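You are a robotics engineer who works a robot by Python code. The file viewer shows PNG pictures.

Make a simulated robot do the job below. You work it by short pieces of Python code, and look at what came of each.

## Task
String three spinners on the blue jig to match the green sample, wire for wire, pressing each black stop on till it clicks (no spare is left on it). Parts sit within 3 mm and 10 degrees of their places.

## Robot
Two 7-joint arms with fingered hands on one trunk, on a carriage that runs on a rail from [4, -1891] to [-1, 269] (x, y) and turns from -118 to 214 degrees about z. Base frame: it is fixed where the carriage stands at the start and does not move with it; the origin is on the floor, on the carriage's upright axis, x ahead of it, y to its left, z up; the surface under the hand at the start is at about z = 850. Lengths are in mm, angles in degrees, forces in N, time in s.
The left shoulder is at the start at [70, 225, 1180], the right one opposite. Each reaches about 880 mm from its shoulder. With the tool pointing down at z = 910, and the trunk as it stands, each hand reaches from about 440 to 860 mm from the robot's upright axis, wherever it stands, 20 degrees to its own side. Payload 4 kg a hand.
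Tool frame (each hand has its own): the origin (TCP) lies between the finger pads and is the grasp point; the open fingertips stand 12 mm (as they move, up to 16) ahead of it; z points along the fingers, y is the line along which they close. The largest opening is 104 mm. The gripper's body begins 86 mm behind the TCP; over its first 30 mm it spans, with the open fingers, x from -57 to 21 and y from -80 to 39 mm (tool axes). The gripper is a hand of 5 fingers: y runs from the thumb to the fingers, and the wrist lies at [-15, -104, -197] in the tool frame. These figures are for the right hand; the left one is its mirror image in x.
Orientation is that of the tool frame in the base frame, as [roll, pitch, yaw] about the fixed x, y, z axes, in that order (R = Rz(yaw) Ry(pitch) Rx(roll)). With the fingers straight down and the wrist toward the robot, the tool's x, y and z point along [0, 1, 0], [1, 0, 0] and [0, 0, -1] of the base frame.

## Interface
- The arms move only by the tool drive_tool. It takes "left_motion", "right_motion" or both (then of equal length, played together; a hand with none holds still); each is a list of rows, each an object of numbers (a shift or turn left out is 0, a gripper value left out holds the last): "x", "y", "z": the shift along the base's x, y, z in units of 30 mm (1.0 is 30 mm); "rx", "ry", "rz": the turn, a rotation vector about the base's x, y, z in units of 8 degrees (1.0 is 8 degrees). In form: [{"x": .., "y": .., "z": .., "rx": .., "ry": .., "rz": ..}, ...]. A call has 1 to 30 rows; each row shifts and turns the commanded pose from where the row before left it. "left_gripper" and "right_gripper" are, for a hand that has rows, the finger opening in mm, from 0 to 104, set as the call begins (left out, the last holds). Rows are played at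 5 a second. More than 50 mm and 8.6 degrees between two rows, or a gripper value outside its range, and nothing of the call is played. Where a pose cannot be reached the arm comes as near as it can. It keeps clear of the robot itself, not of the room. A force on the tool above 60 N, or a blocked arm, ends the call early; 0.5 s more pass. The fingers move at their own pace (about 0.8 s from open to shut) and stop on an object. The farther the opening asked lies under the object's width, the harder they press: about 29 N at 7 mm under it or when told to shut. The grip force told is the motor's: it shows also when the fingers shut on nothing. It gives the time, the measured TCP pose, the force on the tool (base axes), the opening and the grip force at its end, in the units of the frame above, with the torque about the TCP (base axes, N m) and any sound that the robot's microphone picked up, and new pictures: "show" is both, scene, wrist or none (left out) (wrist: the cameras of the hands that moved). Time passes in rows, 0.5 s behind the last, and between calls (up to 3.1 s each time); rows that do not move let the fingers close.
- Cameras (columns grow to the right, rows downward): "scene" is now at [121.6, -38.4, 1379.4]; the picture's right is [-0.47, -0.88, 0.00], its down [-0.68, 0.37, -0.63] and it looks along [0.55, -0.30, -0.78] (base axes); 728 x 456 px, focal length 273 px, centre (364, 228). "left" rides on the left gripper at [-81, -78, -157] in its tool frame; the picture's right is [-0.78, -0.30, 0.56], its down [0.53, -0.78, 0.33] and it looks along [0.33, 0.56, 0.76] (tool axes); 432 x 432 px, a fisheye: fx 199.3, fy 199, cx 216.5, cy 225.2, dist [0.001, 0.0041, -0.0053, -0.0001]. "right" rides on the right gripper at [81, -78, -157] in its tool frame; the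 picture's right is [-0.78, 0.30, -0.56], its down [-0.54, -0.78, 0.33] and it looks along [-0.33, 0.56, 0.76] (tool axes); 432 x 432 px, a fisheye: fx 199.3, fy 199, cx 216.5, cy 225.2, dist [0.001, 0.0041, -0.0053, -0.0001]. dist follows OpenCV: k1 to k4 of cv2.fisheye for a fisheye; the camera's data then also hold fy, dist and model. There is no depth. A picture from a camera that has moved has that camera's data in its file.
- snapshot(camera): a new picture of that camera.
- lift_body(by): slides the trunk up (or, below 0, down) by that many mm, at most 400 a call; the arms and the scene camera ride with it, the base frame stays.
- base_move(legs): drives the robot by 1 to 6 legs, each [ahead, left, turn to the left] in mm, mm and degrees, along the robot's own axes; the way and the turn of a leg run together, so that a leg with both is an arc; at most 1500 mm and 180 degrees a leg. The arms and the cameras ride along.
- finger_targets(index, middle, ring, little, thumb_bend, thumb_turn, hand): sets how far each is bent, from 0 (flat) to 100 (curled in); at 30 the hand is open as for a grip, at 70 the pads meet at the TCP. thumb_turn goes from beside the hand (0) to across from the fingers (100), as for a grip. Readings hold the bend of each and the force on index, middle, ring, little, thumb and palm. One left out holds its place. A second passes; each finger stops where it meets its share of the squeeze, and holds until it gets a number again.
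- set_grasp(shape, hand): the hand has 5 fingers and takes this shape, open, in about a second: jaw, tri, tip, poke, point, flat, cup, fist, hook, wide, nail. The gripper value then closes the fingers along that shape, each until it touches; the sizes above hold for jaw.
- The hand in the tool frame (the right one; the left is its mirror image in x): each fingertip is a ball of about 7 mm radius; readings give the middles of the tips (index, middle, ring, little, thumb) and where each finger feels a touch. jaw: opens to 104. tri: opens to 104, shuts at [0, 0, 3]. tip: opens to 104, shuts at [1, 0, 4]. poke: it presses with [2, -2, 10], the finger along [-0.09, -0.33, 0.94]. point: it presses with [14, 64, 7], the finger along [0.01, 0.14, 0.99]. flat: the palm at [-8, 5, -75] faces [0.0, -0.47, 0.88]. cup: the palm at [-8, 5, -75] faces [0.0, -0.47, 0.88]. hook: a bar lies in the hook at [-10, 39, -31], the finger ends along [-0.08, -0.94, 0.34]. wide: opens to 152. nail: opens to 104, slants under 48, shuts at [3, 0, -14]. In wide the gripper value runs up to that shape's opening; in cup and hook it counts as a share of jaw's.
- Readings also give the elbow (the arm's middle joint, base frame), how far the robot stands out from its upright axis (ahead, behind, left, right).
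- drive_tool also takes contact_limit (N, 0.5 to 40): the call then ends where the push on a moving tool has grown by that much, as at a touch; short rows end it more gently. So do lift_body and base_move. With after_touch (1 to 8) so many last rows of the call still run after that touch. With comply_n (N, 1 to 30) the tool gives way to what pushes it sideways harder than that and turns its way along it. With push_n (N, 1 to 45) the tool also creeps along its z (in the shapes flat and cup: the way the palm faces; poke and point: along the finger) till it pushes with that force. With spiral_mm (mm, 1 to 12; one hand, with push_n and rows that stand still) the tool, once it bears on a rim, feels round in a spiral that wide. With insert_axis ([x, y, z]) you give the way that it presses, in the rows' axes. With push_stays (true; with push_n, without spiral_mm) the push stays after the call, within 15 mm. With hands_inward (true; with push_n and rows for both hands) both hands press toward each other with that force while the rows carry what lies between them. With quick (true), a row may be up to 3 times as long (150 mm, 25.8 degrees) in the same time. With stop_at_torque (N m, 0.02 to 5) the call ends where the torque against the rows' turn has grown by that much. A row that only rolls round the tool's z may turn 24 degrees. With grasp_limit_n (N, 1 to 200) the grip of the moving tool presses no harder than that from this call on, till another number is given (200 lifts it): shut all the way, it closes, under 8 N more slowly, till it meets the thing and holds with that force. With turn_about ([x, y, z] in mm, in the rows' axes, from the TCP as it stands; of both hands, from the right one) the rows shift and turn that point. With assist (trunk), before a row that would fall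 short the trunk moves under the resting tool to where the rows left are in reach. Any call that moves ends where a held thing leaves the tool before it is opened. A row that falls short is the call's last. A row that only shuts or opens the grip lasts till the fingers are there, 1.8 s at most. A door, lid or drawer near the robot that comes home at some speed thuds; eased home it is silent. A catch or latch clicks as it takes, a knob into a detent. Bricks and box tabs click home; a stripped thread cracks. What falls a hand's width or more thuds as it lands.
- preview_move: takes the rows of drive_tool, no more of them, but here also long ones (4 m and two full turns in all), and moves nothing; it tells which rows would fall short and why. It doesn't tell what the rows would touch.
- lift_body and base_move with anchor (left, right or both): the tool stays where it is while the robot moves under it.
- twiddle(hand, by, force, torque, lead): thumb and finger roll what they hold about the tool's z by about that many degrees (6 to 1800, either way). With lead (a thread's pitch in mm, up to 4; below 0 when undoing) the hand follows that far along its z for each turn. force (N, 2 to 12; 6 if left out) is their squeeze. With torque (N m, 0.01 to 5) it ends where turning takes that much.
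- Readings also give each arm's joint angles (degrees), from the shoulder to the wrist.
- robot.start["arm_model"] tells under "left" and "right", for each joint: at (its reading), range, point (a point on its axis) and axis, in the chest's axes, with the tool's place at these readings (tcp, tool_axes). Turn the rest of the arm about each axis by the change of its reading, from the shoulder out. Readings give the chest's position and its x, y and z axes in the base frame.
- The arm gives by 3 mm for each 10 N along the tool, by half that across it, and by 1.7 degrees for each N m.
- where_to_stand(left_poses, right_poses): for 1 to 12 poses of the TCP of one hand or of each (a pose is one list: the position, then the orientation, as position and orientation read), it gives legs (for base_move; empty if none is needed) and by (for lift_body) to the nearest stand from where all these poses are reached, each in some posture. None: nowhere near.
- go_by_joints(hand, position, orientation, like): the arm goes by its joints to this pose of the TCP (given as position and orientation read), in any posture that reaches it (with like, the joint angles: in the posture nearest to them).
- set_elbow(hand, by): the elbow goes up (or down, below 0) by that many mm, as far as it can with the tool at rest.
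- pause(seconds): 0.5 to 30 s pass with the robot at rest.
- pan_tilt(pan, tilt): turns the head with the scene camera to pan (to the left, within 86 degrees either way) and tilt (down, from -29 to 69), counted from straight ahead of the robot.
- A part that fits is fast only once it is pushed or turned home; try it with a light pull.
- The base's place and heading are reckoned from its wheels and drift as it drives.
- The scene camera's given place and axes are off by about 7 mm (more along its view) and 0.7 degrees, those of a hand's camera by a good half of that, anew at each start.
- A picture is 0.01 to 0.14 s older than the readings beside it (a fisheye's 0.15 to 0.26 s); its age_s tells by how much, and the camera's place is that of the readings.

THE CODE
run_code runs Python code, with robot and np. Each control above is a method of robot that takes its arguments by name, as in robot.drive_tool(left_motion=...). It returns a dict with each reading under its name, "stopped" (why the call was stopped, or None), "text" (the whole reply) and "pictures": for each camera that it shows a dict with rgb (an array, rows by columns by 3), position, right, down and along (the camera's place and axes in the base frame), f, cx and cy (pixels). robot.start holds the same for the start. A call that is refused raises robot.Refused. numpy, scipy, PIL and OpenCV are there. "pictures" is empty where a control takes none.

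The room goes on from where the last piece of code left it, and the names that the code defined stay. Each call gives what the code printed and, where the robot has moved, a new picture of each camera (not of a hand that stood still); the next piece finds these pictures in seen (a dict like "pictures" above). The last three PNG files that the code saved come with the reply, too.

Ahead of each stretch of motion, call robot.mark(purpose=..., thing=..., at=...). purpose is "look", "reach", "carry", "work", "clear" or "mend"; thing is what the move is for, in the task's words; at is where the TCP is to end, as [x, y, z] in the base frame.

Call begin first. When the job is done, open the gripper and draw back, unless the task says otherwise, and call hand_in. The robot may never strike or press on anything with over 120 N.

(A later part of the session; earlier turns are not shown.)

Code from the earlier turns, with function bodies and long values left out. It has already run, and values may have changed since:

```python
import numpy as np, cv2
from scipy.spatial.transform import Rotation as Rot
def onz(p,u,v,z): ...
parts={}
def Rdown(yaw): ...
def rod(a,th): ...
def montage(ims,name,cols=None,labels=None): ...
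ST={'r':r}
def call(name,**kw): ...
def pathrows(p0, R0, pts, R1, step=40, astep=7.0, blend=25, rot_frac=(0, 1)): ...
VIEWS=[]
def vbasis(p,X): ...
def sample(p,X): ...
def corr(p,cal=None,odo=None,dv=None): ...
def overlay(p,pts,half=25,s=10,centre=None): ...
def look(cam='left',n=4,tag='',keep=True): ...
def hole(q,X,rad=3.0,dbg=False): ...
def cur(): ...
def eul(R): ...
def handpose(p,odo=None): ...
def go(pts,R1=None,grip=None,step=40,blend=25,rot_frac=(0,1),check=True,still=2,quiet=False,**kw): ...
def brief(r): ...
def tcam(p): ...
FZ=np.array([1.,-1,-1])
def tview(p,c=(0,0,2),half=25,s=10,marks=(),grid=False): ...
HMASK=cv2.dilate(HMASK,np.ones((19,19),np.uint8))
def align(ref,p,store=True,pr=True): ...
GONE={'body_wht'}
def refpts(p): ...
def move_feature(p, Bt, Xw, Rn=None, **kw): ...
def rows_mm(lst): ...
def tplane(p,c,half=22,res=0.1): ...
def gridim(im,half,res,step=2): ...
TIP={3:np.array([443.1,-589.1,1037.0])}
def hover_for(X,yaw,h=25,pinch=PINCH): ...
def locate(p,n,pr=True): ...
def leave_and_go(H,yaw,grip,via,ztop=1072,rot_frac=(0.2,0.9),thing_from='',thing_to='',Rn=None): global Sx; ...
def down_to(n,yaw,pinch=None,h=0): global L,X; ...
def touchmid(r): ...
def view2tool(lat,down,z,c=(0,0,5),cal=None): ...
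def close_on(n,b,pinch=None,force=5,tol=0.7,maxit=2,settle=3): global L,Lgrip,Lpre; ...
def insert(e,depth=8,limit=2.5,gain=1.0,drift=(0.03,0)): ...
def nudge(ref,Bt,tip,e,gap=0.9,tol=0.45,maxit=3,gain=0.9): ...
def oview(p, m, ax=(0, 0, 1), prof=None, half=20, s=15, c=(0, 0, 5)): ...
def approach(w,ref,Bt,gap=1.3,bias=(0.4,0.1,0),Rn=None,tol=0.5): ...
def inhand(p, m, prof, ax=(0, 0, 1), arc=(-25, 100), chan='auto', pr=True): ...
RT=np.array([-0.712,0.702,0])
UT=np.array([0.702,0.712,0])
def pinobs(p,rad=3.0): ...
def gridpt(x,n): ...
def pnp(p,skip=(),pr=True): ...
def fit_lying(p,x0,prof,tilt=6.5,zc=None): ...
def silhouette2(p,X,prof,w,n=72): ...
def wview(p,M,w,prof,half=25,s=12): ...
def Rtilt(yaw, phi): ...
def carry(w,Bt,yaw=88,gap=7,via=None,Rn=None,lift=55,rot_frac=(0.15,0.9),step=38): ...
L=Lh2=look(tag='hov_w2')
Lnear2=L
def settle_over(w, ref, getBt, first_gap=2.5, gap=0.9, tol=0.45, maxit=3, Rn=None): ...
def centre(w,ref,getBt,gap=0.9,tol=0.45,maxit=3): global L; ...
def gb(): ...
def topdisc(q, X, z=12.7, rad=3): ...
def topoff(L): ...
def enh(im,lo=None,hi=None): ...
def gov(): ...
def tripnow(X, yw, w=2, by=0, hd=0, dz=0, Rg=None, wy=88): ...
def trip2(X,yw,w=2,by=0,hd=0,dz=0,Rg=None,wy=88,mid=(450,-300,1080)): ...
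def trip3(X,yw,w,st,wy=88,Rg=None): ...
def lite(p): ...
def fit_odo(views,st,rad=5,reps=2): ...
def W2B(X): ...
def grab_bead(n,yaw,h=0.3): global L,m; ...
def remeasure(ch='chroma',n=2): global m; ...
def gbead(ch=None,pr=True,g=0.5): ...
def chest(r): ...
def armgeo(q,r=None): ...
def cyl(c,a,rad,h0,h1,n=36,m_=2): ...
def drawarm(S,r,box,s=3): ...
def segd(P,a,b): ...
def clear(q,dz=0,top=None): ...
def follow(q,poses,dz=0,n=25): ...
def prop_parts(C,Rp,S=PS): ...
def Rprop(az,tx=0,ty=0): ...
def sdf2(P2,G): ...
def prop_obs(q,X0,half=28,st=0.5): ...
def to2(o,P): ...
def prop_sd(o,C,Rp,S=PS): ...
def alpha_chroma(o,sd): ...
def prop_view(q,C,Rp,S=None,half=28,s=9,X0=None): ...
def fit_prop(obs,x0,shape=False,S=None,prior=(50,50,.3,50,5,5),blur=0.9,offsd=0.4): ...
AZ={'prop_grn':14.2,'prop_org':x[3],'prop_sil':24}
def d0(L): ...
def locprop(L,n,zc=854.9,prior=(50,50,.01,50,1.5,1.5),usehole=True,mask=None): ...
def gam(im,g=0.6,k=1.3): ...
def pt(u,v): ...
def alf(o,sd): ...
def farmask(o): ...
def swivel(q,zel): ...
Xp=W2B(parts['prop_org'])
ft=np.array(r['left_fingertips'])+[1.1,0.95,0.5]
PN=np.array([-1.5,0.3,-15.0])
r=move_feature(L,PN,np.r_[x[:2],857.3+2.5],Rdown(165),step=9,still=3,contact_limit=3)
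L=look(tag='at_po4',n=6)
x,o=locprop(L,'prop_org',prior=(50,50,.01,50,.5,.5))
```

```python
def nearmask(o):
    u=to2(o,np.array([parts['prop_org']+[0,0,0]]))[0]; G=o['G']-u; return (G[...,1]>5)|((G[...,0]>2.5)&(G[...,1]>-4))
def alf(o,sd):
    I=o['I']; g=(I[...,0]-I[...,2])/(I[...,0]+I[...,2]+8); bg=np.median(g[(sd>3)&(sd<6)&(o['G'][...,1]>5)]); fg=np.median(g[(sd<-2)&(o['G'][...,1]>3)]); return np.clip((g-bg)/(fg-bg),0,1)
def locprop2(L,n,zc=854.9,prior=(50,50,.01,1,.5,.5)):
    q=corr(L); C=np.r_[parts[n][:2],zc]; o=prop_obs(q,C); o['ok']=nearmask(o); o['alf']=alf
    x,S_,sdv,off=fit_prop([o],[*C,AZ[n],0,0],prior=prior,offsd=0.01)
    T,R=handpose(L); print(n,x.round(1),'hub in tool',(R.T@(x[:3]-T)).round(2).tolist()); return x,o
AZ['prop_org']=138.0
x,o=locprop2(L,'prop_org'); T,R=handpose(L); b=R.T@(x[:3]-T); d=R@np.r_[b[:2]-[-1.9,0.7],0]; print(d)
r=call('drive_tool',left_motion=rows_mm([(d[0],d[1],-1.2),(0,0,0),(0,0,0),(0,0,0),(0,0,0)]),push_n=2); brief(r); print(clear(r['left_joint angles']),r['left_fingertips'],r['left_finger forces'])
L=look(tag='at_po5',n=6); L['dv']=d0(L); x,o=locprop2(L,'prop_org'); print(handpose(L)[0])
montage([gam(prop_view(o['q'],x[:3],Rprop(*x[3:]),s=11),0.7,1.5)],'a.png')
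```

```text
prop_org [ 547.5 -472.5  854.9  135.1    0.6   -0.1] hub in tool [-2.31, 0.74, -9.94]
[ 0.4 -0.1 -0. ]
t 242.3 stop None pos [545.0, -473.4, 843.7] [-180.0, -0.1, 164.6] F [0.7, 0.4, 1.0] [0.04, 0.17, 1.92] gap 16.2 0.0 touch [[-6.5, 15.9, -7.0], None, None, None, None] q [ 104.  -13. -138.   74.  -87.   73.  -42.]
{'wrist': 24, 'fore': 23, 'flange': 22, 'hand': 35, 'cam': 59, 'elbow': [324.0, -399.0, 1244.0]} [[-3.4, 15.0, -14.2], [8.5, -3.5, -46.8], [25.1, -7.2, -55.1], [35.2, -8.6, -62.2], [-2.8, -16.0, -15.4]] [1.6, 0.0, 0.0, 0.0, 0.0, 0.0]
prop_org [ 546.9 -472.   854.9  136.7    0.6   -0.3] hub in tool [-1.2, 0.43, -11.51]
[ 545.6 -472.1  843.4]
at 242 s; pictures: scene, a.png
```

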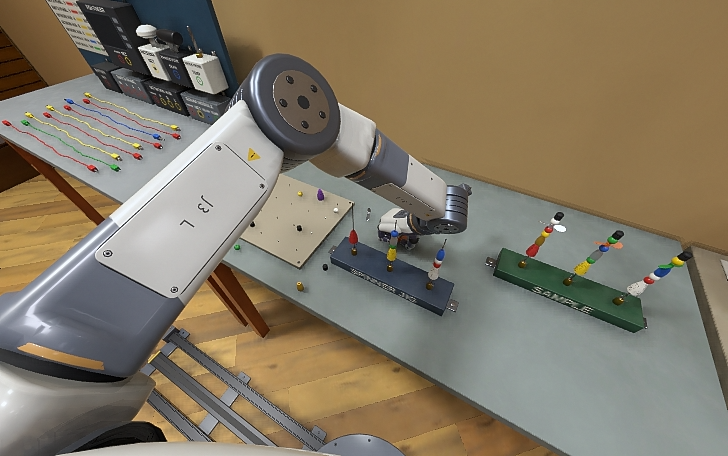

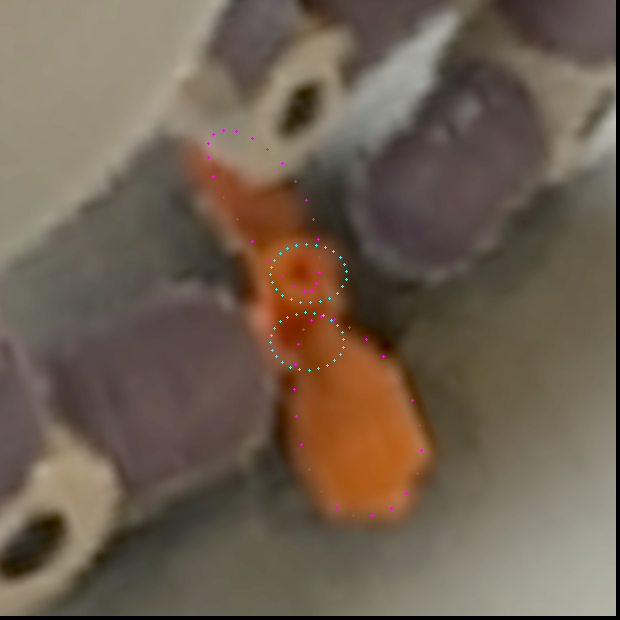

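```python
def hubhole(L,C,zt=859.6,rad=2.5):
    q=corr(L); h=hole(q,np.r_[C[:2],zt],rad=rad); X=onz(q,*h['uv'],zt); T,R=handpose(L); b=R.T@(X-T); print('hole',X.round(1),'in tool',b.round(2).tolist(),round(h['s'],2)); return X,b
X,b=hubhole(L,x[:3]); T,R=handpose(L); d=R@np.r_[b[:2]-[-1.9,0.45],0]; print(d)
r=call('drive_tool',left_motion=rows_mm([(d[0],d[1],0),(0,0,0),(0,0,0)]),push_n=2); brief(r); print(r['left_fingertips'],r['left_finger forces'])
L=look(tag='at_po6',n=6); L['dv']=d0(L); X,b=hubhole(L,X); print(handpose(L)[0])
montage([gam(prop_view(corr(L),np.r_[X[:2],854.9],Rprop(138),s=11),0.7,1.5)],'a.png')
```

```text
hole [ 546.2 -472.1  859.6] in tool [-0.52, 0.15, -16.21] 0.08
[-1.4  0.1 -0. ]
t 243.4 stop None pos [544.5, -475.0, 841.8] [-180.0, -0.2, 164.5] F [1.0, -0.5, 1.4] [0.97, -0.49, 2.39] gap 16.3 0.1 touch [[-6.3, 12.6, -7.1], None, None, None, None] q [ 104.  -12. -138.   75.  -87.   73.  -41.]
[[-3.4, 15.0, -14.2], [8.5, -3.5, -46.8], [25.1, -7.2, -55.1], [35.2, -8.6, -62.2], [-2.8, -16.0, -15.4]] [1.7, 0.0, 0.1, 0.1, 0.0, 0.1]
hole [ 546.8 -469.3  859.6] in tool [-0.46, 4.7, -17.65] 0.14
[ 545.1 -473.7  842. ]
at 243 s; pictures: scene, a.png
```

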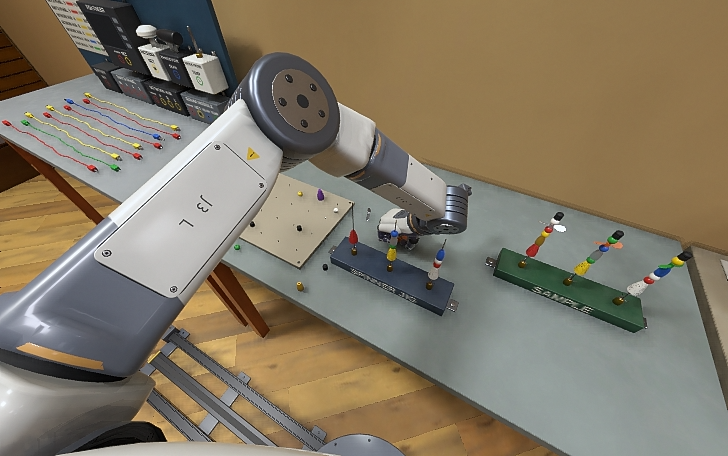

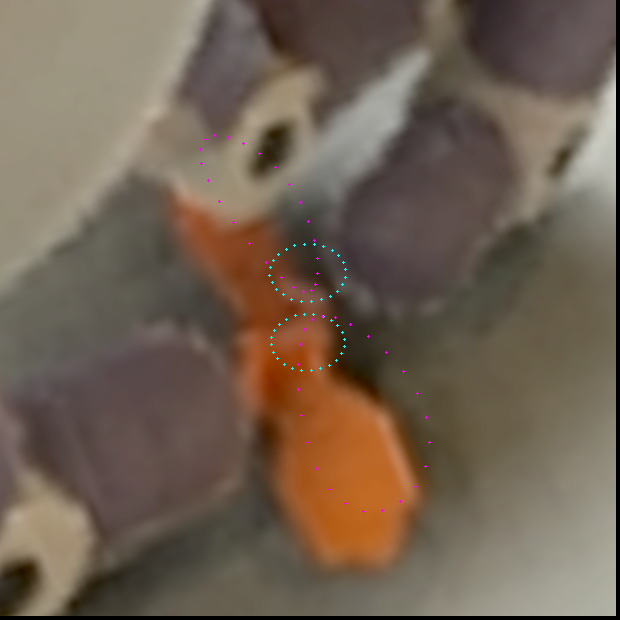

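```python
V={ (p['tag'],p['cam']):p for p in VIEWS}
def orange(I): return (I[...,0]-I[...,2])/(I[...,0]+I[...,2]+8)
def tshift(pa,pb,M,box,feat=orange,rng=5):
    # image shift (lateral, down; mm at M) of a patch fixed around tool point M between two hand pictures
    qa=tcam(pa); qb=tcam(pb); X=np.array(M,float)*FZ; a,r_,d,D=vbasis(qa,X); gx,gy=np.meshgrid(np.arange(box[0],box[1],0.4),np.arange(box[2],box[3],0.4))
    A=feat(sample(qa,X+gx[...,None]*r_+gy[...,None]*d)); A=A-A.mean()
    def c(s):
        B=feat(sample(qb,X+(gx[...,None]+s[0])*r_+(gy[...,None]+s[1])*d)); B=B-B.mean(); return -(A*B).sum()/np.sqrt((A*A).sum()*(B*B).sum())
    from scipy.optimize import minimize
    g=[(u,v) for u in np.arange(-rng,rng+.1,1) for v in np.arange(-rng,rng+.1,1)]; s0=min(g,key=c)
    s=minimize(c,s0,method='Nelder-Mead',options=dict(xatol=0.02,fatol=1e-5,initial_simplex=np.array(s0)+np.array([[0,0],[.5,0],[0,.5]]))); return s.x,-s.fun
Mh=np.array([-0.6,0.1,-11.5])
s,cc=tshift(V[('at_po5','left')],L,Mh,(-2,15,2,23)); print(s,cc)
k=abs(vbasis(tcam(L),Mh*FZ)[0][2]); print(k)
b2=Mh+s[0]*RT-s[1]/k*UT; print(b2)
ft=np.array(r['left_fingertips'])+[1.1,0.95,0.5]
montage([gam(tview(p,c=(0,0,-12),half=22,s=14,marks=[(ft[0],7),(ft[4],7),(bb-[0,0,4.7],3.4),(bb+[0,0,4.9],3.4)]),0.7,1.5) for p,bb in((V[('at_po5','left')],Mh),(L,b2))],'a.png')
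```

```text
[1.3 0.5] 0.9784556998737952
0.7773501633304946
[ -2.    0.6 -11.5]
at 243 s; pictures: a.png
```

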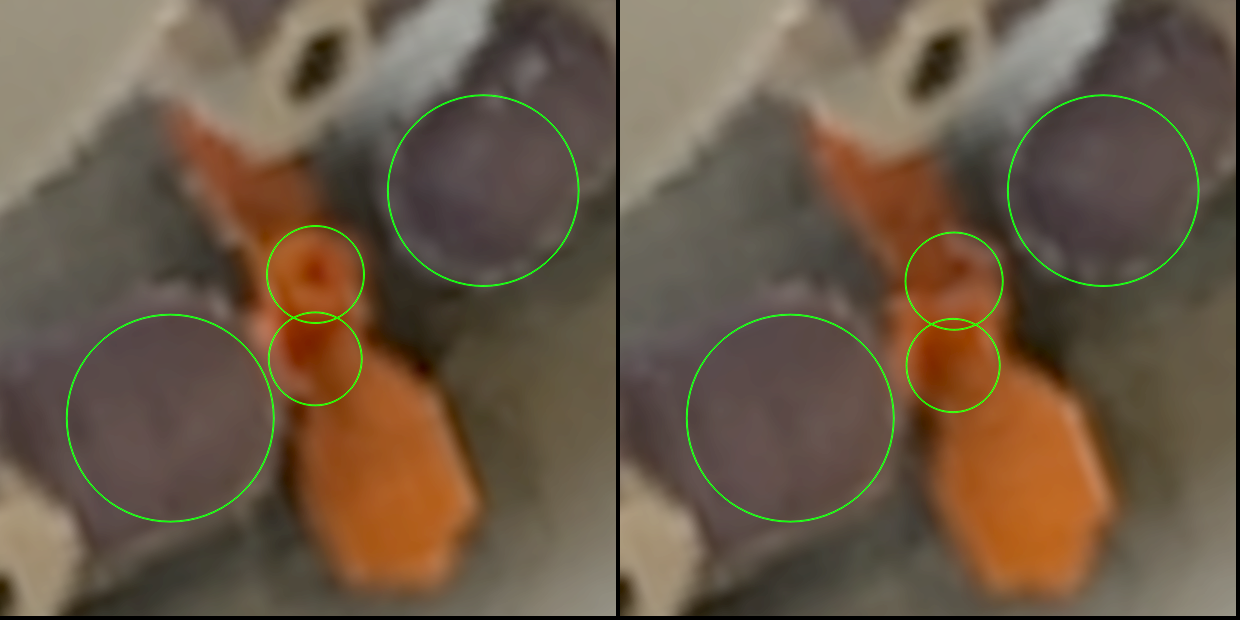

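```python
Lpre=L; Mh=b2.copy()
r=call('drive_tool',left_motion=rows_mm([(0,0,0)]*4),left_gripper=0,grasp_limit_n=2.5,push_n=2); brief(r); print(r['left_fingertips'],r['left_finger forces'])
L=Lgrip=look(keep=False,n=6); L['dv']=d0(L); s,cc=tshift(Lpre,L,Mh,(0,15,6,23)); print(s,cc)
ft=np.array(r['left_fingertips'])+[1.1,0.95,0.5]
montage([gam(tview(p,c=(0,0,-12),half=22,s=14,marks=[(Mh-[0,0,4.7],3.4),(Mh+[0,0,4.9],3.4)]),0.7,1.5) for p in(Lpre,L)],'a.png')
```

```text
t 244.8 stop None pos [543.4, -474.0, 843.6] [-180.0, -0.2, 164.6] F [-0.1, 0.7, 1.4] [0.07, 0.72, 1.74] gap 4.5 3.0 touch [[-4.3, 6.5, -11.8], None, None, None, [-4.2, -4.9, -15.5]] q [ 104.  -12. -138.   75.  -87.   73.  -41.]
[[-4.5, 7.1, -13.9], [8.7, -4.1, -51.3], [25.6, -6.1, -59.4], [35.8, -6.9, -64.3], [-3.1, -11.5, -16.0]] [2.6, 0.0, 0.0, 0.0, 1.1, 0.0]
[ 5.  -0.1] 0.97630004166051
at 245 s; pictures: scene, left, a.png
```

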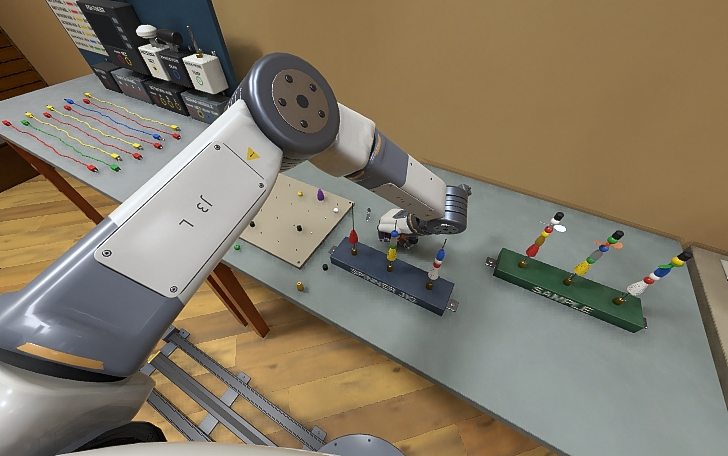

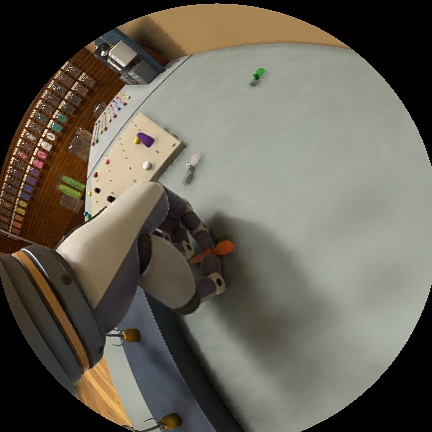

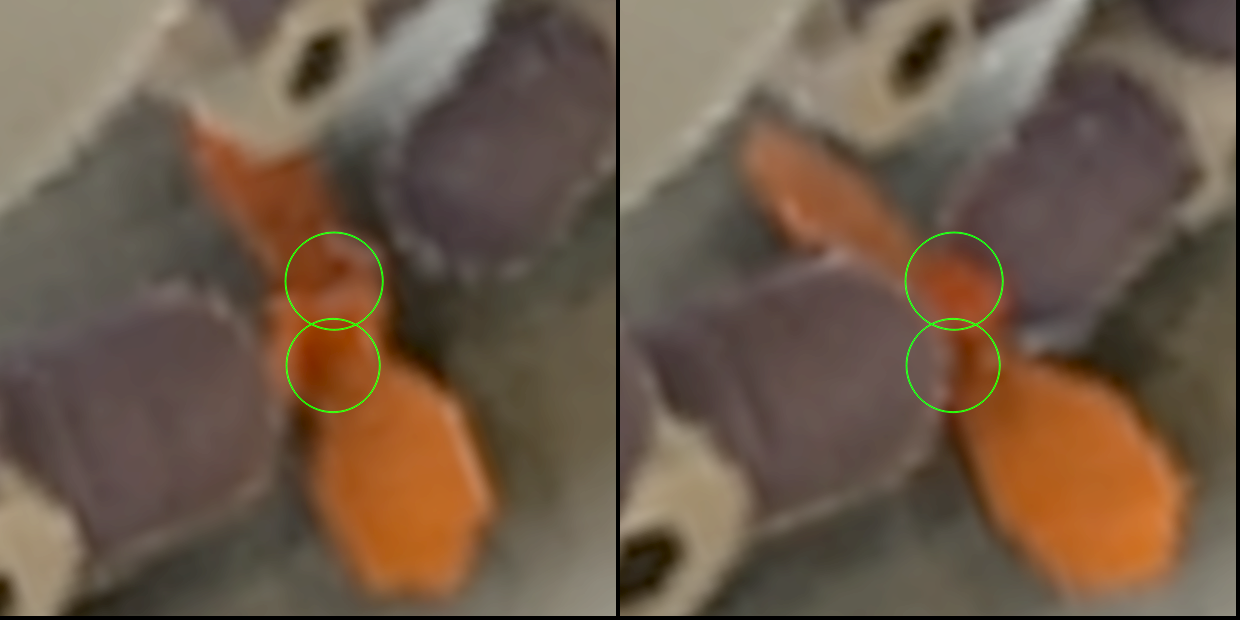

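```python
robot.mark(purpose='carry',thing='orange propeller to wire 2',at=[441.8,-499.4,1035])
r=call('drive_tool',left_motion=rows_mm([(0,0,4),(0,0,8),(0,0,0),(0,0,0),(0,0,0)])); brief(r); print(r['left_fingertips'],r['left_finger forces'])
L=look(keep=False,n=6); L['dv']=d0(L); s,cc=tshift(Lgrip,L,Mh,(0,18,6,23)); print(s,cc)
montage([gam(tview(p,c=(0,0,-12),half=22,s=14,marks=[(Mh-[0,0,4.7],3.4),(Mh+[0,0,4.9],3.4)]),0.7,1.5) for p in(Lgrip,L)],'a.png')
```

```text
t 245.9 stop None pos [543.8, -473.7, 853.3] [-180.0, -0.2, 164.6] F [-0.6, -0.1, -0.3] [-0.04, 0.38, -0.32] gap 4.3 2.9 touch [[-3.3, 1.0, -13.8], None, None, None, [-3.9, -4.8, -14.8]] q [ 103.  -10. -134.   76.  -90.   77.  -42.]
[[-4.5, 7.1, -13.9], [7.7, -3.5, -52.1], [25.6, -6.1, -59.4], [35.8, -6.9, -64.3], [-3.1, -11.5, -16.0]] [1.3, 0.0, 0.0, 0.0, 1.2, 0.0]
[0.3 1. ] 0.9752619625255217
at 246 s; pictures: scene, left, a.png
```

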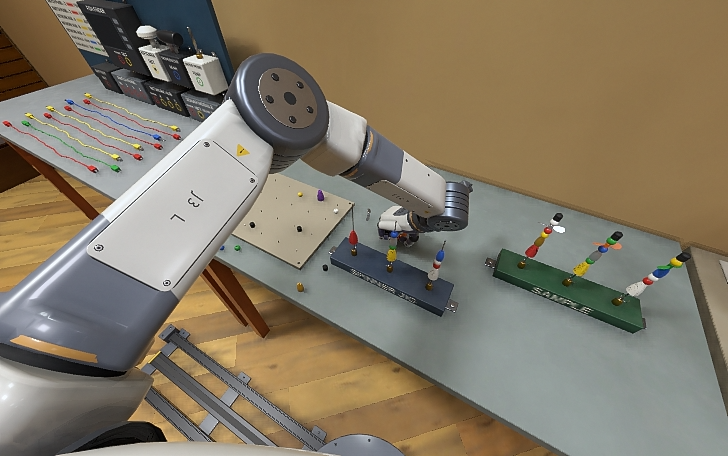

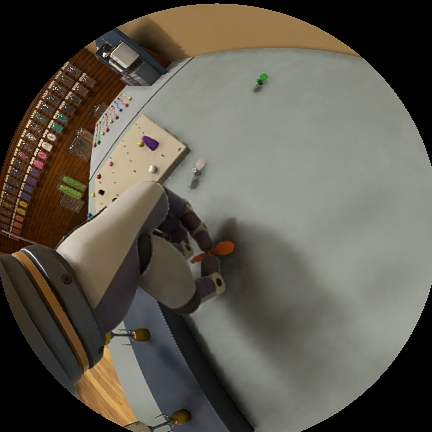

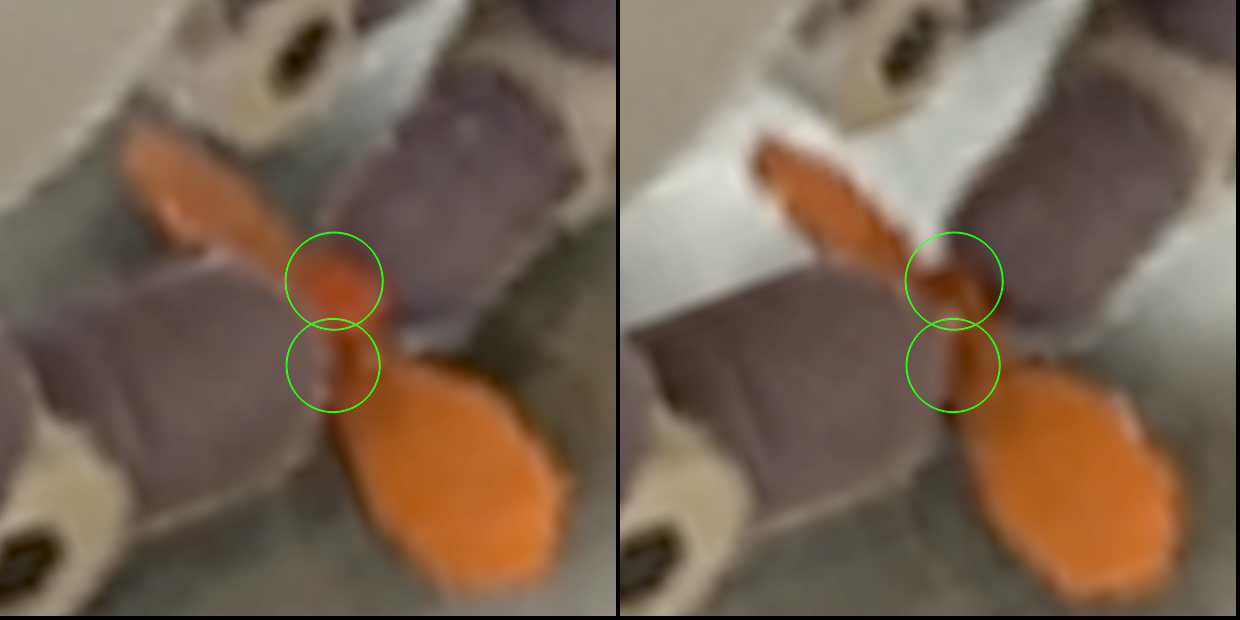

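```python
Llift=L
r=call('pause',seconds=1.0); brief(r); print(r['left_fingertips'],r['left_finger forces'])
L=look(keep=False,n=8); L['dv']=d0(L); print(tshift(Llift,L,Mh,(0,18,6,23)),tshift(Llift,L,Mh,(-16,-2,-18,-6)))
def ballmask(o,ft,rad=(7.3,8.3)):
    ok=np.ones(o['G'].shape[:2],bool)
    for f,rr,k in((ft[4],rad[1],1),):
        u=to2(o,np.array([f*FZ,(f+[0,-20,-10])*FZ])); d=u[1]-u[0]; t=np.clip((o['G']-u[0])@d/(d@d),0,1); ok&=np.linalg.norm(o['G']-u[0]-t[...,None]*d,axis=-1)>rr+0.7
    return ok
def prop_inhand(L,x0,prior=(3,0.3,3,20,10,10),alf_=None,pr=True):
    # pose in the z-up tool frame (tool point * FZ)
    q=tcam(L); o=prop_obs(q,np.array(x0[:3])); ft=np.array(L['r']['left_fingertips'])+[1.1,0.95,0.5]; o['ok']=ballmask(o,ft); o['alf']=alf_ or alpha_chroma
    x,S_,sdv,off=fit_prop([o],x0,prior=prior,offsd=0.01); Rp=Rprop(*x[3:])
    if pr: print('centre',(x[:3]*FZ).round(2).tolist(),'az,tx,ty',x[3:].round(1),'bottom',((x[:3]-Rp[:,2]*4.9)*FZ).round(2).tolist())
    return x,o
print(FZ)
xg,og=prop_inhand(Lgrip,np.r_[np.array([-2,-1.0,-11.5])*FZ,-10,0,0],prior=(3,3,0.1,20,10,10))
xl,ol=prop_inhand(L,np.r_[xg[:3],xg[3],0,0])
montage([gam(prop_view(o['q'],x[:3],Rprop(*x[3:]),s=12,half=26),0.7,1.5) for x,o in((xg,og),(xl,ol))],'a.png')
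```

```text
t 246.9 stop None pos [543.7, -473.5, 853.4] [-180.0, -0.2, 164.6] F [-0.3, 0.6, -0.3] [-0.03, 0.07, -0.02] gap 4.3 2.9 touch [[-3.2, 1.1, -14.9], None, None, None, [-4.8, -5.4, -15.1]] q [ 103.  -10. -134.   76.  -90.   77.  -42.]
[[-4.5, 7.1, -13.9], [7.7, -3.5, -52.1], [25.6, -6.1, -59.4], [35.8, -6.9, -64.3], [-3.1, -11.5, -16.0]] [1.2, 0.1, 0.0, 0.0, 1.3, 0.0]
(array([ 0., -0.]), np.float64(0.9994479812706075)) (array([-0.,  0.]), np.float64(0.9987750205535983))
[ 1. -1. -1.]
centre [-3.28, -0.75, -11.54] az,tx,ty [-9.   7.9 -1.9] bottom [-3.02, -1.39, -6.69]
centre [-3.86, -0.99, -11.2] az,tx,ty [-10.6  10.3  -0.3] bottom [-3.67, -1.85, -6.37]
at 247 s; pictures: scene, a.png
```

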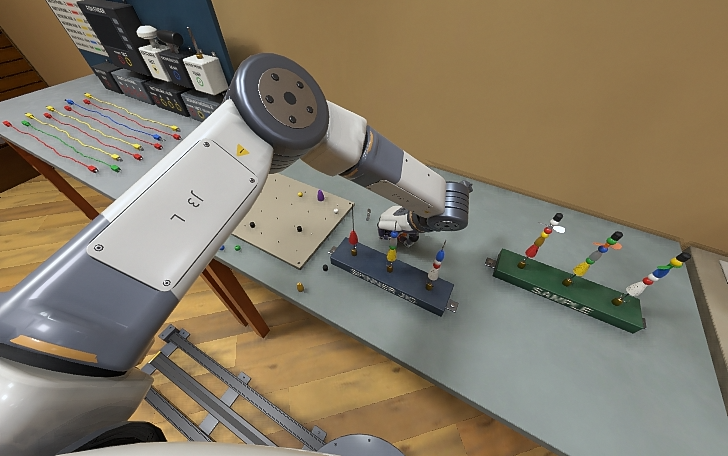

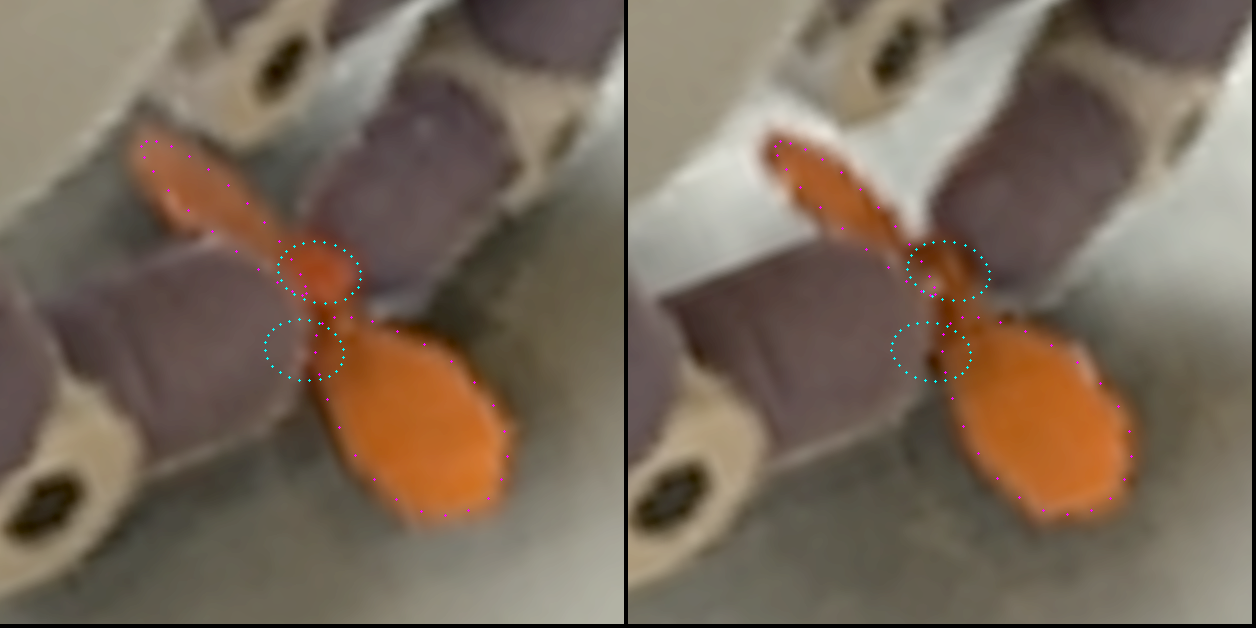

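```python
GONE.add('prop_org'); xP=xl.copy(); Lref_p=L
def prop_axis(x): return Rprop(*x[3:])[:,2]*FZ          # hub's up direction in the tool frame
def level(yaw,up,k=1.0):
    # hand orientation with this yaw that stands the tool vector 'up' vertical (k: share of the tilt)
    R=Rdown(yaw); u=R@up; v=np.cross(u,[0,0,1.]); an=np.arcsin(np.linalg.norm(v)); return rod(v/np.linalg.norm(v),an*k)@R
Rn=level(88,prop_axis(xP),0.75); print(eul(Rn))
Bt=(xP[:3]-Rprop(*xP[3:])[:,2]*4.9)*FZ
p0,R0=cur(); H=W2B(TIP[2]+[0,0,9]-Rn@Bt)
rows=pathrows(p0,R0,[p0+[2,0,150],(535,-478,1068),(H[0]+14,H[1]+3,1068),H],Rn,30,blend=40,rot_frac=(0.3,0.9))
print(robot.preview_move(left_motion=rows).get('left hand would fall short'),len(rows))
def simrows(rows,show=3):
    q_=np.array(ST['r']['left_joint angles'],float); P,R=cur(); mn={}
    for i,w_ in enumerate(rows):
        P=P+30*np.array([w_.get(k,0) for k in 'xyz']); R=Rot.from_rotvec(8*np.array([w_.get(k,0) for k in('rx','ry','rz')]),degrees=True).as_matrix()@R
        q_,_=follow(q_,[(P,R)],n=4); c_=clear(q_); el=c_.pop('elbow')
        for k in c_: mn[k]=min(mn.get(k,999),c_[k])
        if i%show==0 or i==len(rows)-1: print(P.round(),eul(R).round(),c_,el)
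    print('min',mn,q_.round())
simrows(rows,2)
```

```text
[172.4   1.7  87.9]
None 20
[ 543. -474.  861.] [-180.   -0.  165.] {'wrist': 30, 'fore': 28, 'flange': 24, 'hand': 33, 'cam': 58} [323.0, -384.0, 1248.0]
[ 544. -474.  892.] [-180.   -0.  165.] {'wrist': 43, 'fore': 44, 'flange': 35, 'hand': 34, 'cam': 59} [317.0, -380.0, 1269.0]
[ 544. -474.  925.] [-180.   -0.  165.] {'wrist': 59, 'fore': 69, 'flange': 36, 'hand': 34, 'cam': 71} [310.0, -375.0, 1290.0]
[ 545. -474.  959.] [180.   0. 160.] {'wrist': 81, 'fore': 93, 'flange': 43, 'hand': 29, 'cam': 86} [299.0, -367.0, 1314.0]
[ 545. -474.  993.] [179.   1. 146.] {'wrist': 105, 'fore': 118, 'flange': 55, 'hand': 12, 'cam': 101} [280.0, -346.0, 1343.0]
[ 542. -476. 1026.] [177.   2. 132.] {'wrist': 135, 'fore': 146, 'flange': 76, 'hand': 10, 'cam': 123} [257.0, -322.0, 1367.0]
[ 531. -479. 1057.] [176.   2. 118.] {'wrist': 161, 'fore': 173, 'flange': 99, 'hand': 34, 'cam': 149} [230.0, -294.0, 1384.0]
[ 501. -485. 1068.] [174.   2. 105.] {'wrist': 179, 'fore': 188, 'flange': 105, 'hand': 45, 'cam': 160} [203.0, -263.0, 1392.0]
[ 468. -492. 1067.] [173.   2.  91.] {'wrist': 193, 'fore': 199, 'flange': 109, 'hand': 47, 'cam': 168} [179.0, -234.0, 1390.0]
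[ 447. -497. 1047.] [172.   2.  88.] {'wrist': 189, 'fore': 191, 'flange': 96, 'hand': 29, 'cam': 158} [181.0, -225.0, 1380.0]
[ 444. -497. 1040.] [172.   2.  88.] {'wrist': 186, 'fore': 187, 'flange': 91, 'hand': 23, 'cam': 153} [184.0, -225.0, 1377.0]
min {'wrist': 30, 'fore': 28, 'flange': 24, 'hand': 4, 'cam': 58} [ 130.   24. -123.  127. -120.   50.  -82.]
at 247 s; pictures: scene
```

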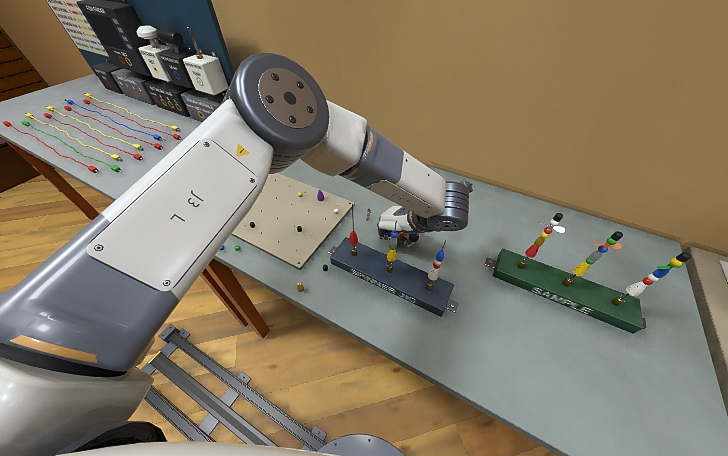

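```python
rows=pathrows(p0,R0,[p0+[4,0,60],(566,-474,1000),(556,-476,1072),(H[0]+14,H[1]+3,1070),H],Rn,30,blend=40,rot_frac=(0.36,0.92))
s=robot.preview_move(left_motion=rows).get('left hand would fall short'); print(s,len(rows)); simrows(rows,100)
assert not s and len(rows)<=27
r=call('drive_tool',left_motion=rows+rows_mm([(0,0,0)]*3)); brief(r); print(r['left_fingertips'],r['left_finger forces'],r['left_elbow'])
L=look(keep=False,n=6); L['dv']=d0(L)
print(tshift(Lref_p,L,Mh,(0,18,6,23)),tshift(Lref_p,L,Mh,(-16,-2,-18,-6)))
```

```text
None 21
[ 544. -474.  861.] [-180.   -0.  165.] {'wrist': 30, 'fore': 28, 'flange': 24, 'hand': 34, 'cam': 58} [323.0, -384.0, 1248.0]
[ 444. -497. 1040.] [172.   2.  88.] {'wrist': 186, 'fore': 187, 'flange': 91, 'hand': 23, 'cam': 153} [184.0, -222.0, 1374.0]
min {'wrist': 30, 'fore': 28, 'flange': 24, 'hand': 23, 'cam': 58} [ 129.   25. -122.  127. -120.   50.  -83.]
t 251.9 stop None pos [444.7, -497.2, 1041.1] [172.4, 1.6, 88.0] F [-0.7, -0.5, 0.7] [-0.32, 0.02, -0.36] gap 4.3 2.3 touch [[-2.5, 1.5, -14.2], None, None, None, [-3.7, -4.6, -14.9]] q [ 115.   31. -107.  127. -121.   64.  -93.]
[[-4.5, 7.1, -13.9], [7.7, -3.5, -52.1], [25.6, -6.1, -59.4], [35.8, -6.9, -64.3], [-3.1, -11.5, -16.0]] [1.0, 0.0, 0.0, 0.0, 1.1, 0.0] [196.7, -185.6, 1300.5]
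(array([-0.2, -0.4]), np.float64(0.9594699052047697)) (array([-0. ,  0.3]), np.float64(0.964135739464947))
at 252 s; pictures: scene, left
```

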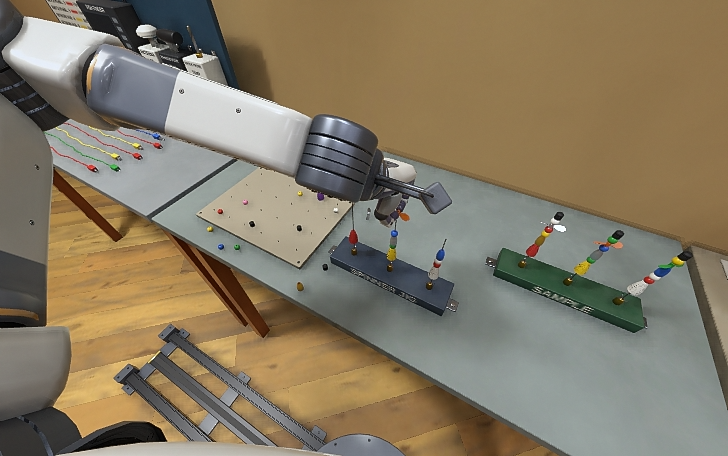

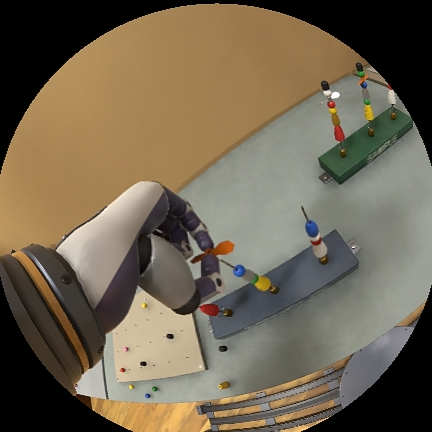

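```python
HM_tip=HMASK.copy(); HM_nail=HMASK.copy()
cv2.fillPoly(HM_nail,[np.array([(140,250),(195,235),(240,232),(242,262),(232,300),(200,322),(160,320),(135,290)],np.int32)],1)
def align_n(ref,p,pr=True):
    global HMASK
    if 'ref' not in ref: align(ref,p,store=False,pr=False)
    HMASK=HM_nail
    try: return align(ref,p,pr=pr)
    finally: HMASK=HM_tip
for ref in(Lh2,Lnear2):
    L['dv']=d0(L); align_n(ref,L); T,R=handpose(L); print((T+R@Bt-TIP[2]).round(2))
xP2,o=prop_inhand(L,xP); Bt2=(xP2[:3]-Rprop(*xP2[3:])[:,2]*4.9)*FZ; print('hole-tip',(T+R@Bt2-TIP[2]).round(2),'axis world',(R@prop_axis(xP2)).round(2))
def wv(L,w,Bt,half=24,s=13,top=None,g=0.85):
    T,R=handpose(L); pts=[(TIP[w],0.8),(TIP[w]-[0,0,15],0.5),(TIP[w]-[0,0,28],0.5),(T+R@Bt,1.6)]+([(T+R@top,1.6)] if top is not None else [])
    return gam(overlay(L,pts,half,s,centre=TIP[w]+[0,0,2]),g,1.15)
Sx=look('scene',6,keep=False)
montage([wv(L,2,Bt2),prop_view(corr(L),T+R@(xP2[:3]*FZ),R@np.diag(FZ)@Rprop(*xP2[3:]),s=12,half=26),overlay(Sx,[(TIP[2],0.8),(T+R@Bt2,1.6)],26,12,centre=TIP[2])],'a.png')
```

```text
align 14414 cc 0.87 [-0.19 -0.74 -1.4   0.06  0.02 -0.11] sd [0.06 0.09 0.05 0.01 0.01 0.01]
[ 0.6 -1.8  9.3]
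align 15221 cc 0.82 [-0.44 -0.84 -1.12  0.07  0.02 -0.09] sd [0.06 0.09 0.05 0.01 0.01 0.01]
[ 0.4 -1.9  9.6]
centre [-3.55, -0.72, -10.41] az,tx,ty [-11.5  14.7   2.7] bottom [-3.52, -1.98, -5.67]
hole-tip [ 0.3 -1.7  8.8] axis world [0.1 0.  1. ]
at 252 s; pictures: a.png
```

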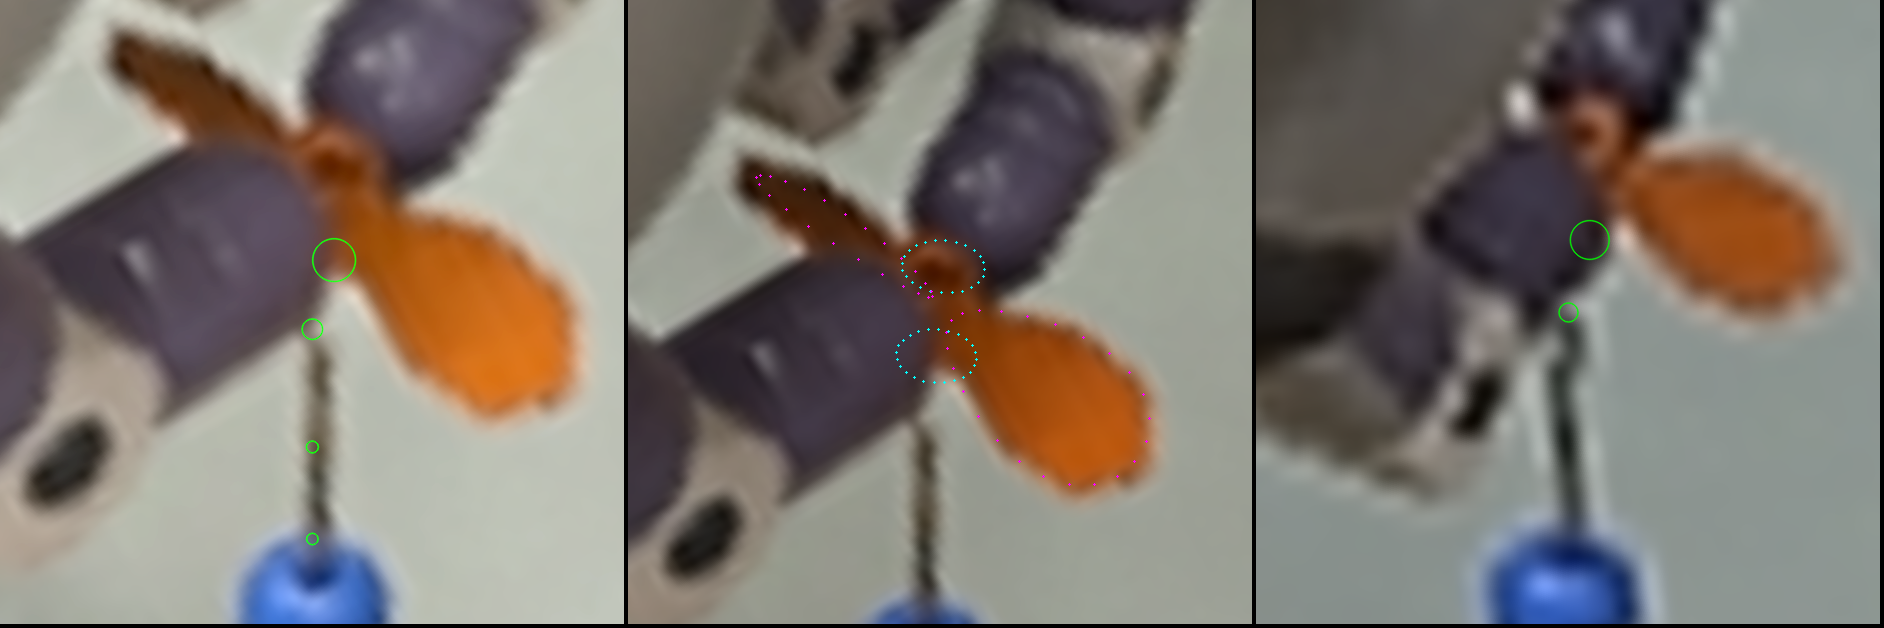

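```python
def prop_inhand(L,x0,prior=(3,0.3,3,20,4,6),alf_=None,pr=True,usehole=True):
    q=tcam(L); o=prop_obs(q,np.array(x0[:3])); ft=np.array(L['r']['left_fingertips'])+[1.1,0.95,0.5]; o['ok']=ballmask(o,ft); o['alf']=alf_ or alpha_chroma
    if usehole: o['hole']=hole(q,np.array(x0[:3])+Rprop(*x0[3:])[:,2]*4.6,rad=1.6)['X']
    x,S_,sdv,off=fit_prop([o],x0,prior=prior,offsd=0.01); Rp=Rprop(*x[3:])
    if pr: print('  centre',(x[:3]*FZ).round(2).tolist(),'az,tx,ty',x[3:].round(1),'bottom',((x[:3]-Rp[:,2]*4.9)*FZ).round(2).tolist())
    return x,o
def wirelat(L,w,z0,z1):
    # lateral offset (mm, to the right) of the wire in this view against the map, between depths z0..z1 under the tip
    q=corr(L); a,r_,d,D=vbasis(q,TIP[w]); t=np.arange(-3.5,3.51,0.1); Z=np.arange(z0,z1,0.5)
    I=sample(q,TIP[w]-np.array([0,0,1.])*Z[:,None,None]+t[None,:,None]*r_); bg=(I[:,:8].mean(1)+I[:,-8:].mean(1))/2; E=np.linalg.norm(I-bg[:,None],axis=-1).mean(0); w_=np.clip(E-0.4*E.max(),0,None)
    return float((w_*t).sum()/w_.sum()),r_
x0=xP.copy(); x0[1]=1.0; x0[4]=8
xP2,o=prop_inhand(L,x0); Bt=(xP2[:3]-Rprop(*xP2[3:])[:,2]*4.9)*FZ
wl,r_=wirelat(L,2,6,24); T,R=handpose(L); print('wire lat',wl,'hole-tip',(T+R@Bt-TIP[2]-wl*r_).round(2))
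Lw=L; BtP=Bt.copy()
r=move_feature(L,Bt,TIP[2]+wl*r_+[0,0,2.3],None,step=12,still=3)
def pstat(w,ref,z0=8,z1=24):
    global L
    L=look(keep=False,n=6); L['dv']=d0(L); align_n(ref,L,pr=False); wl,r_=wirelat(L,w,z0,z1); T,R=handpose(L)
    s1,c1=tshift(Lw,L,BtP-[0,0,5],(3,18,6,23),feat=FEAT); s2,c2=tshift(Lw,L,BtP-[0,0,5],(-16,-3,-18,-7),feat=FEAT)
    e=T+R@BtP-TIP[w]-wl*r_; print('wire lat %.2f'%wl,'blade shifts',s1.round(2),s2.round(2),'hole-tip',e.round(2).tolist())
    montage([wv(L,w,BtP)],'a.png'); return e
FEAT=orange
e=pstat(2,Lh2)
```

```text
centre [-3.47, -0.78, -10.27] az,tx,ty [-11.5   8.3   3.4] bottom [-3.62, -1.53, -5.43]
wire lat 0.5359283973741177 hole-tip [ 0.5 -1.4  8.7]
shift [-0.51, 1.42, -6.37]
t 252.7 stop None pos [444.0, -495.9, 1034.8] [172.3, 1.6, 88.0] F [0.5, -1.1, 0.1] [0.21, -0.03, -0.28] gap 4.3 2.3 touch [[-3.1, 1.0, -14.3], None, None, None, [-3.3, -5.2, -14.6]] q [ 114.   31. -107.  127. -122.   64.  -92.]
wire lat 0.56 blade shifts [0. 0.] [-0. -0.] hole-tip [0.08, -0.29, 2.47]
at 253 s; pictures: scene, left, a.png
```

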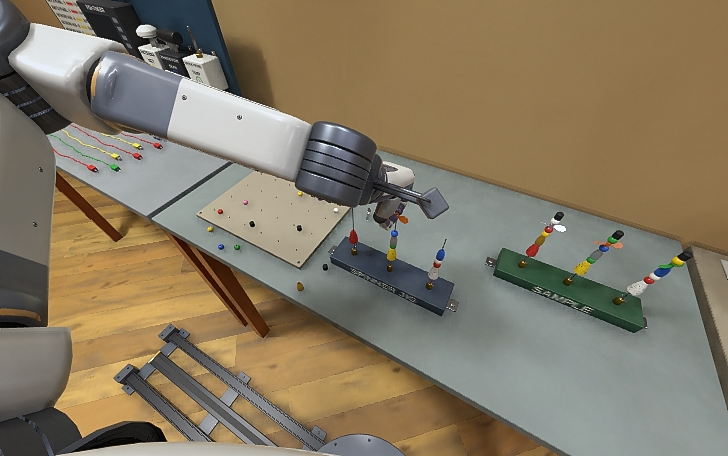

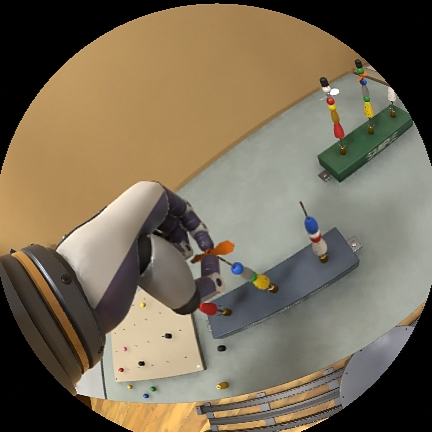

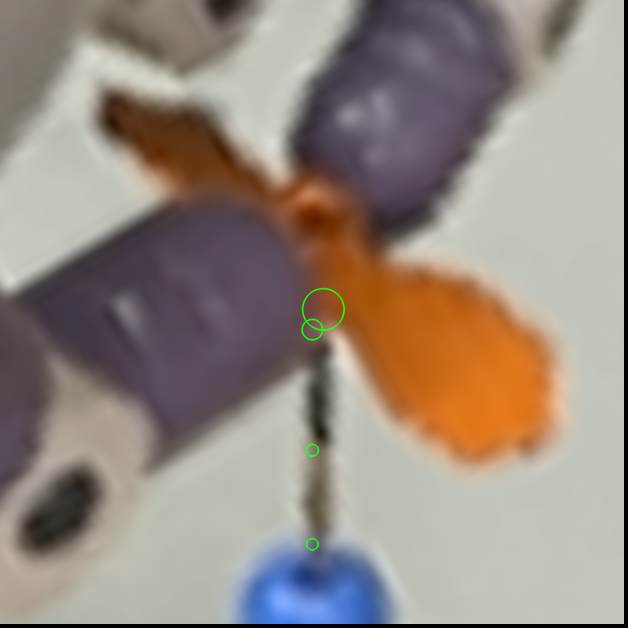

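```python
robot.mark(purpose='work',thing='thread orange propeller on wire 2',at=[444,-496,1011])
r=call('drive_tool',left_motion=rows_mm([(0,0.2,-1.0)]+[(0,0,-0.8)]*5+[(0,0,0)]*2)); brief(r); print(r['left_finger forces'])
e=pstat(2,Lh2,z0=12,z1=25)
```

```text
t 254.4 stop None pos [443.5, -495.0, 1031.1] [172.4, 1.7, 88.0] F [0.1, 0.2, 0.1] [-0.04, -0.34, -0.14] gap 4.3 2.6 touch [[-3.4, 1.0, -13.6], None, None, None, [-3.8, -5.3, -14.8]] q [ 114.   31. -108.  128. -123.   64.  -92.]
[1.1, 0.0, 0.0, 0.1, 1.1, 0.1]
wire lat 0.50 blade shifts [ 0. -0.] [-0.  -0.1] hole-tip [-0.59, -0.52, -2.31]
at 254 s; pictures: scene, left, a.png
```

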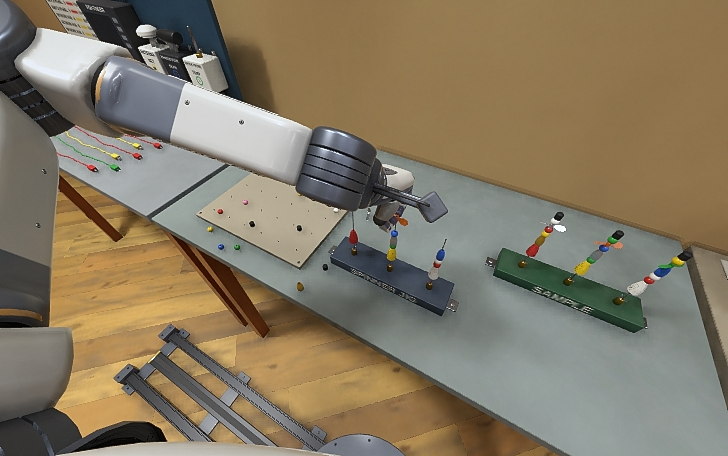

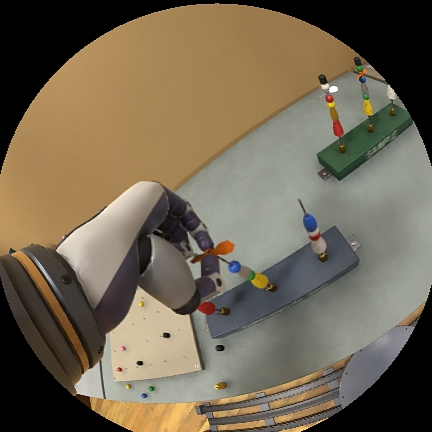

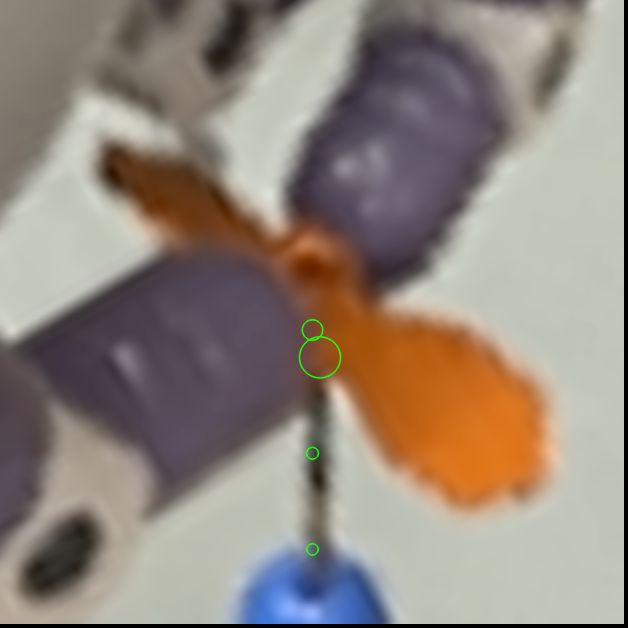

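```python
r=call('drive_tool',left_motion=rows_mm([(0.4,0.1,-1.0),(0.3,0,-1.0),(0,0,-1.5),(0,0,-1.5)]+[(0,0,0)]*2)); brief(r); print(r['left_finger forces'])
e=pstat(2,Lh2,z0=16,z1=26)
```

```text
t 255.7 stop None pos [444.4, -497.5, 1025.4] [172.4, 1.8, 88.0] F [-1.2, 0.2, 0.7] [-0.32, 0.18, -0.07] gap 3.5 1.9 touch [[-2.9, 2.2, -13.7], None, None, None, [-3.4, -5.1, -14.8]] q [ 113.   30. -108.  127. -124.   64.  -91.]
[1.5, 0.0, 0.0, 0.0, 1.8, 0.0]
wire lat 0.17 blade shifts [1.1 0.1] [-0.9 -0.8] hole-tip [0.41, -1.1, -7.14]
at 256 s; pictures: scene, left, a.png
```

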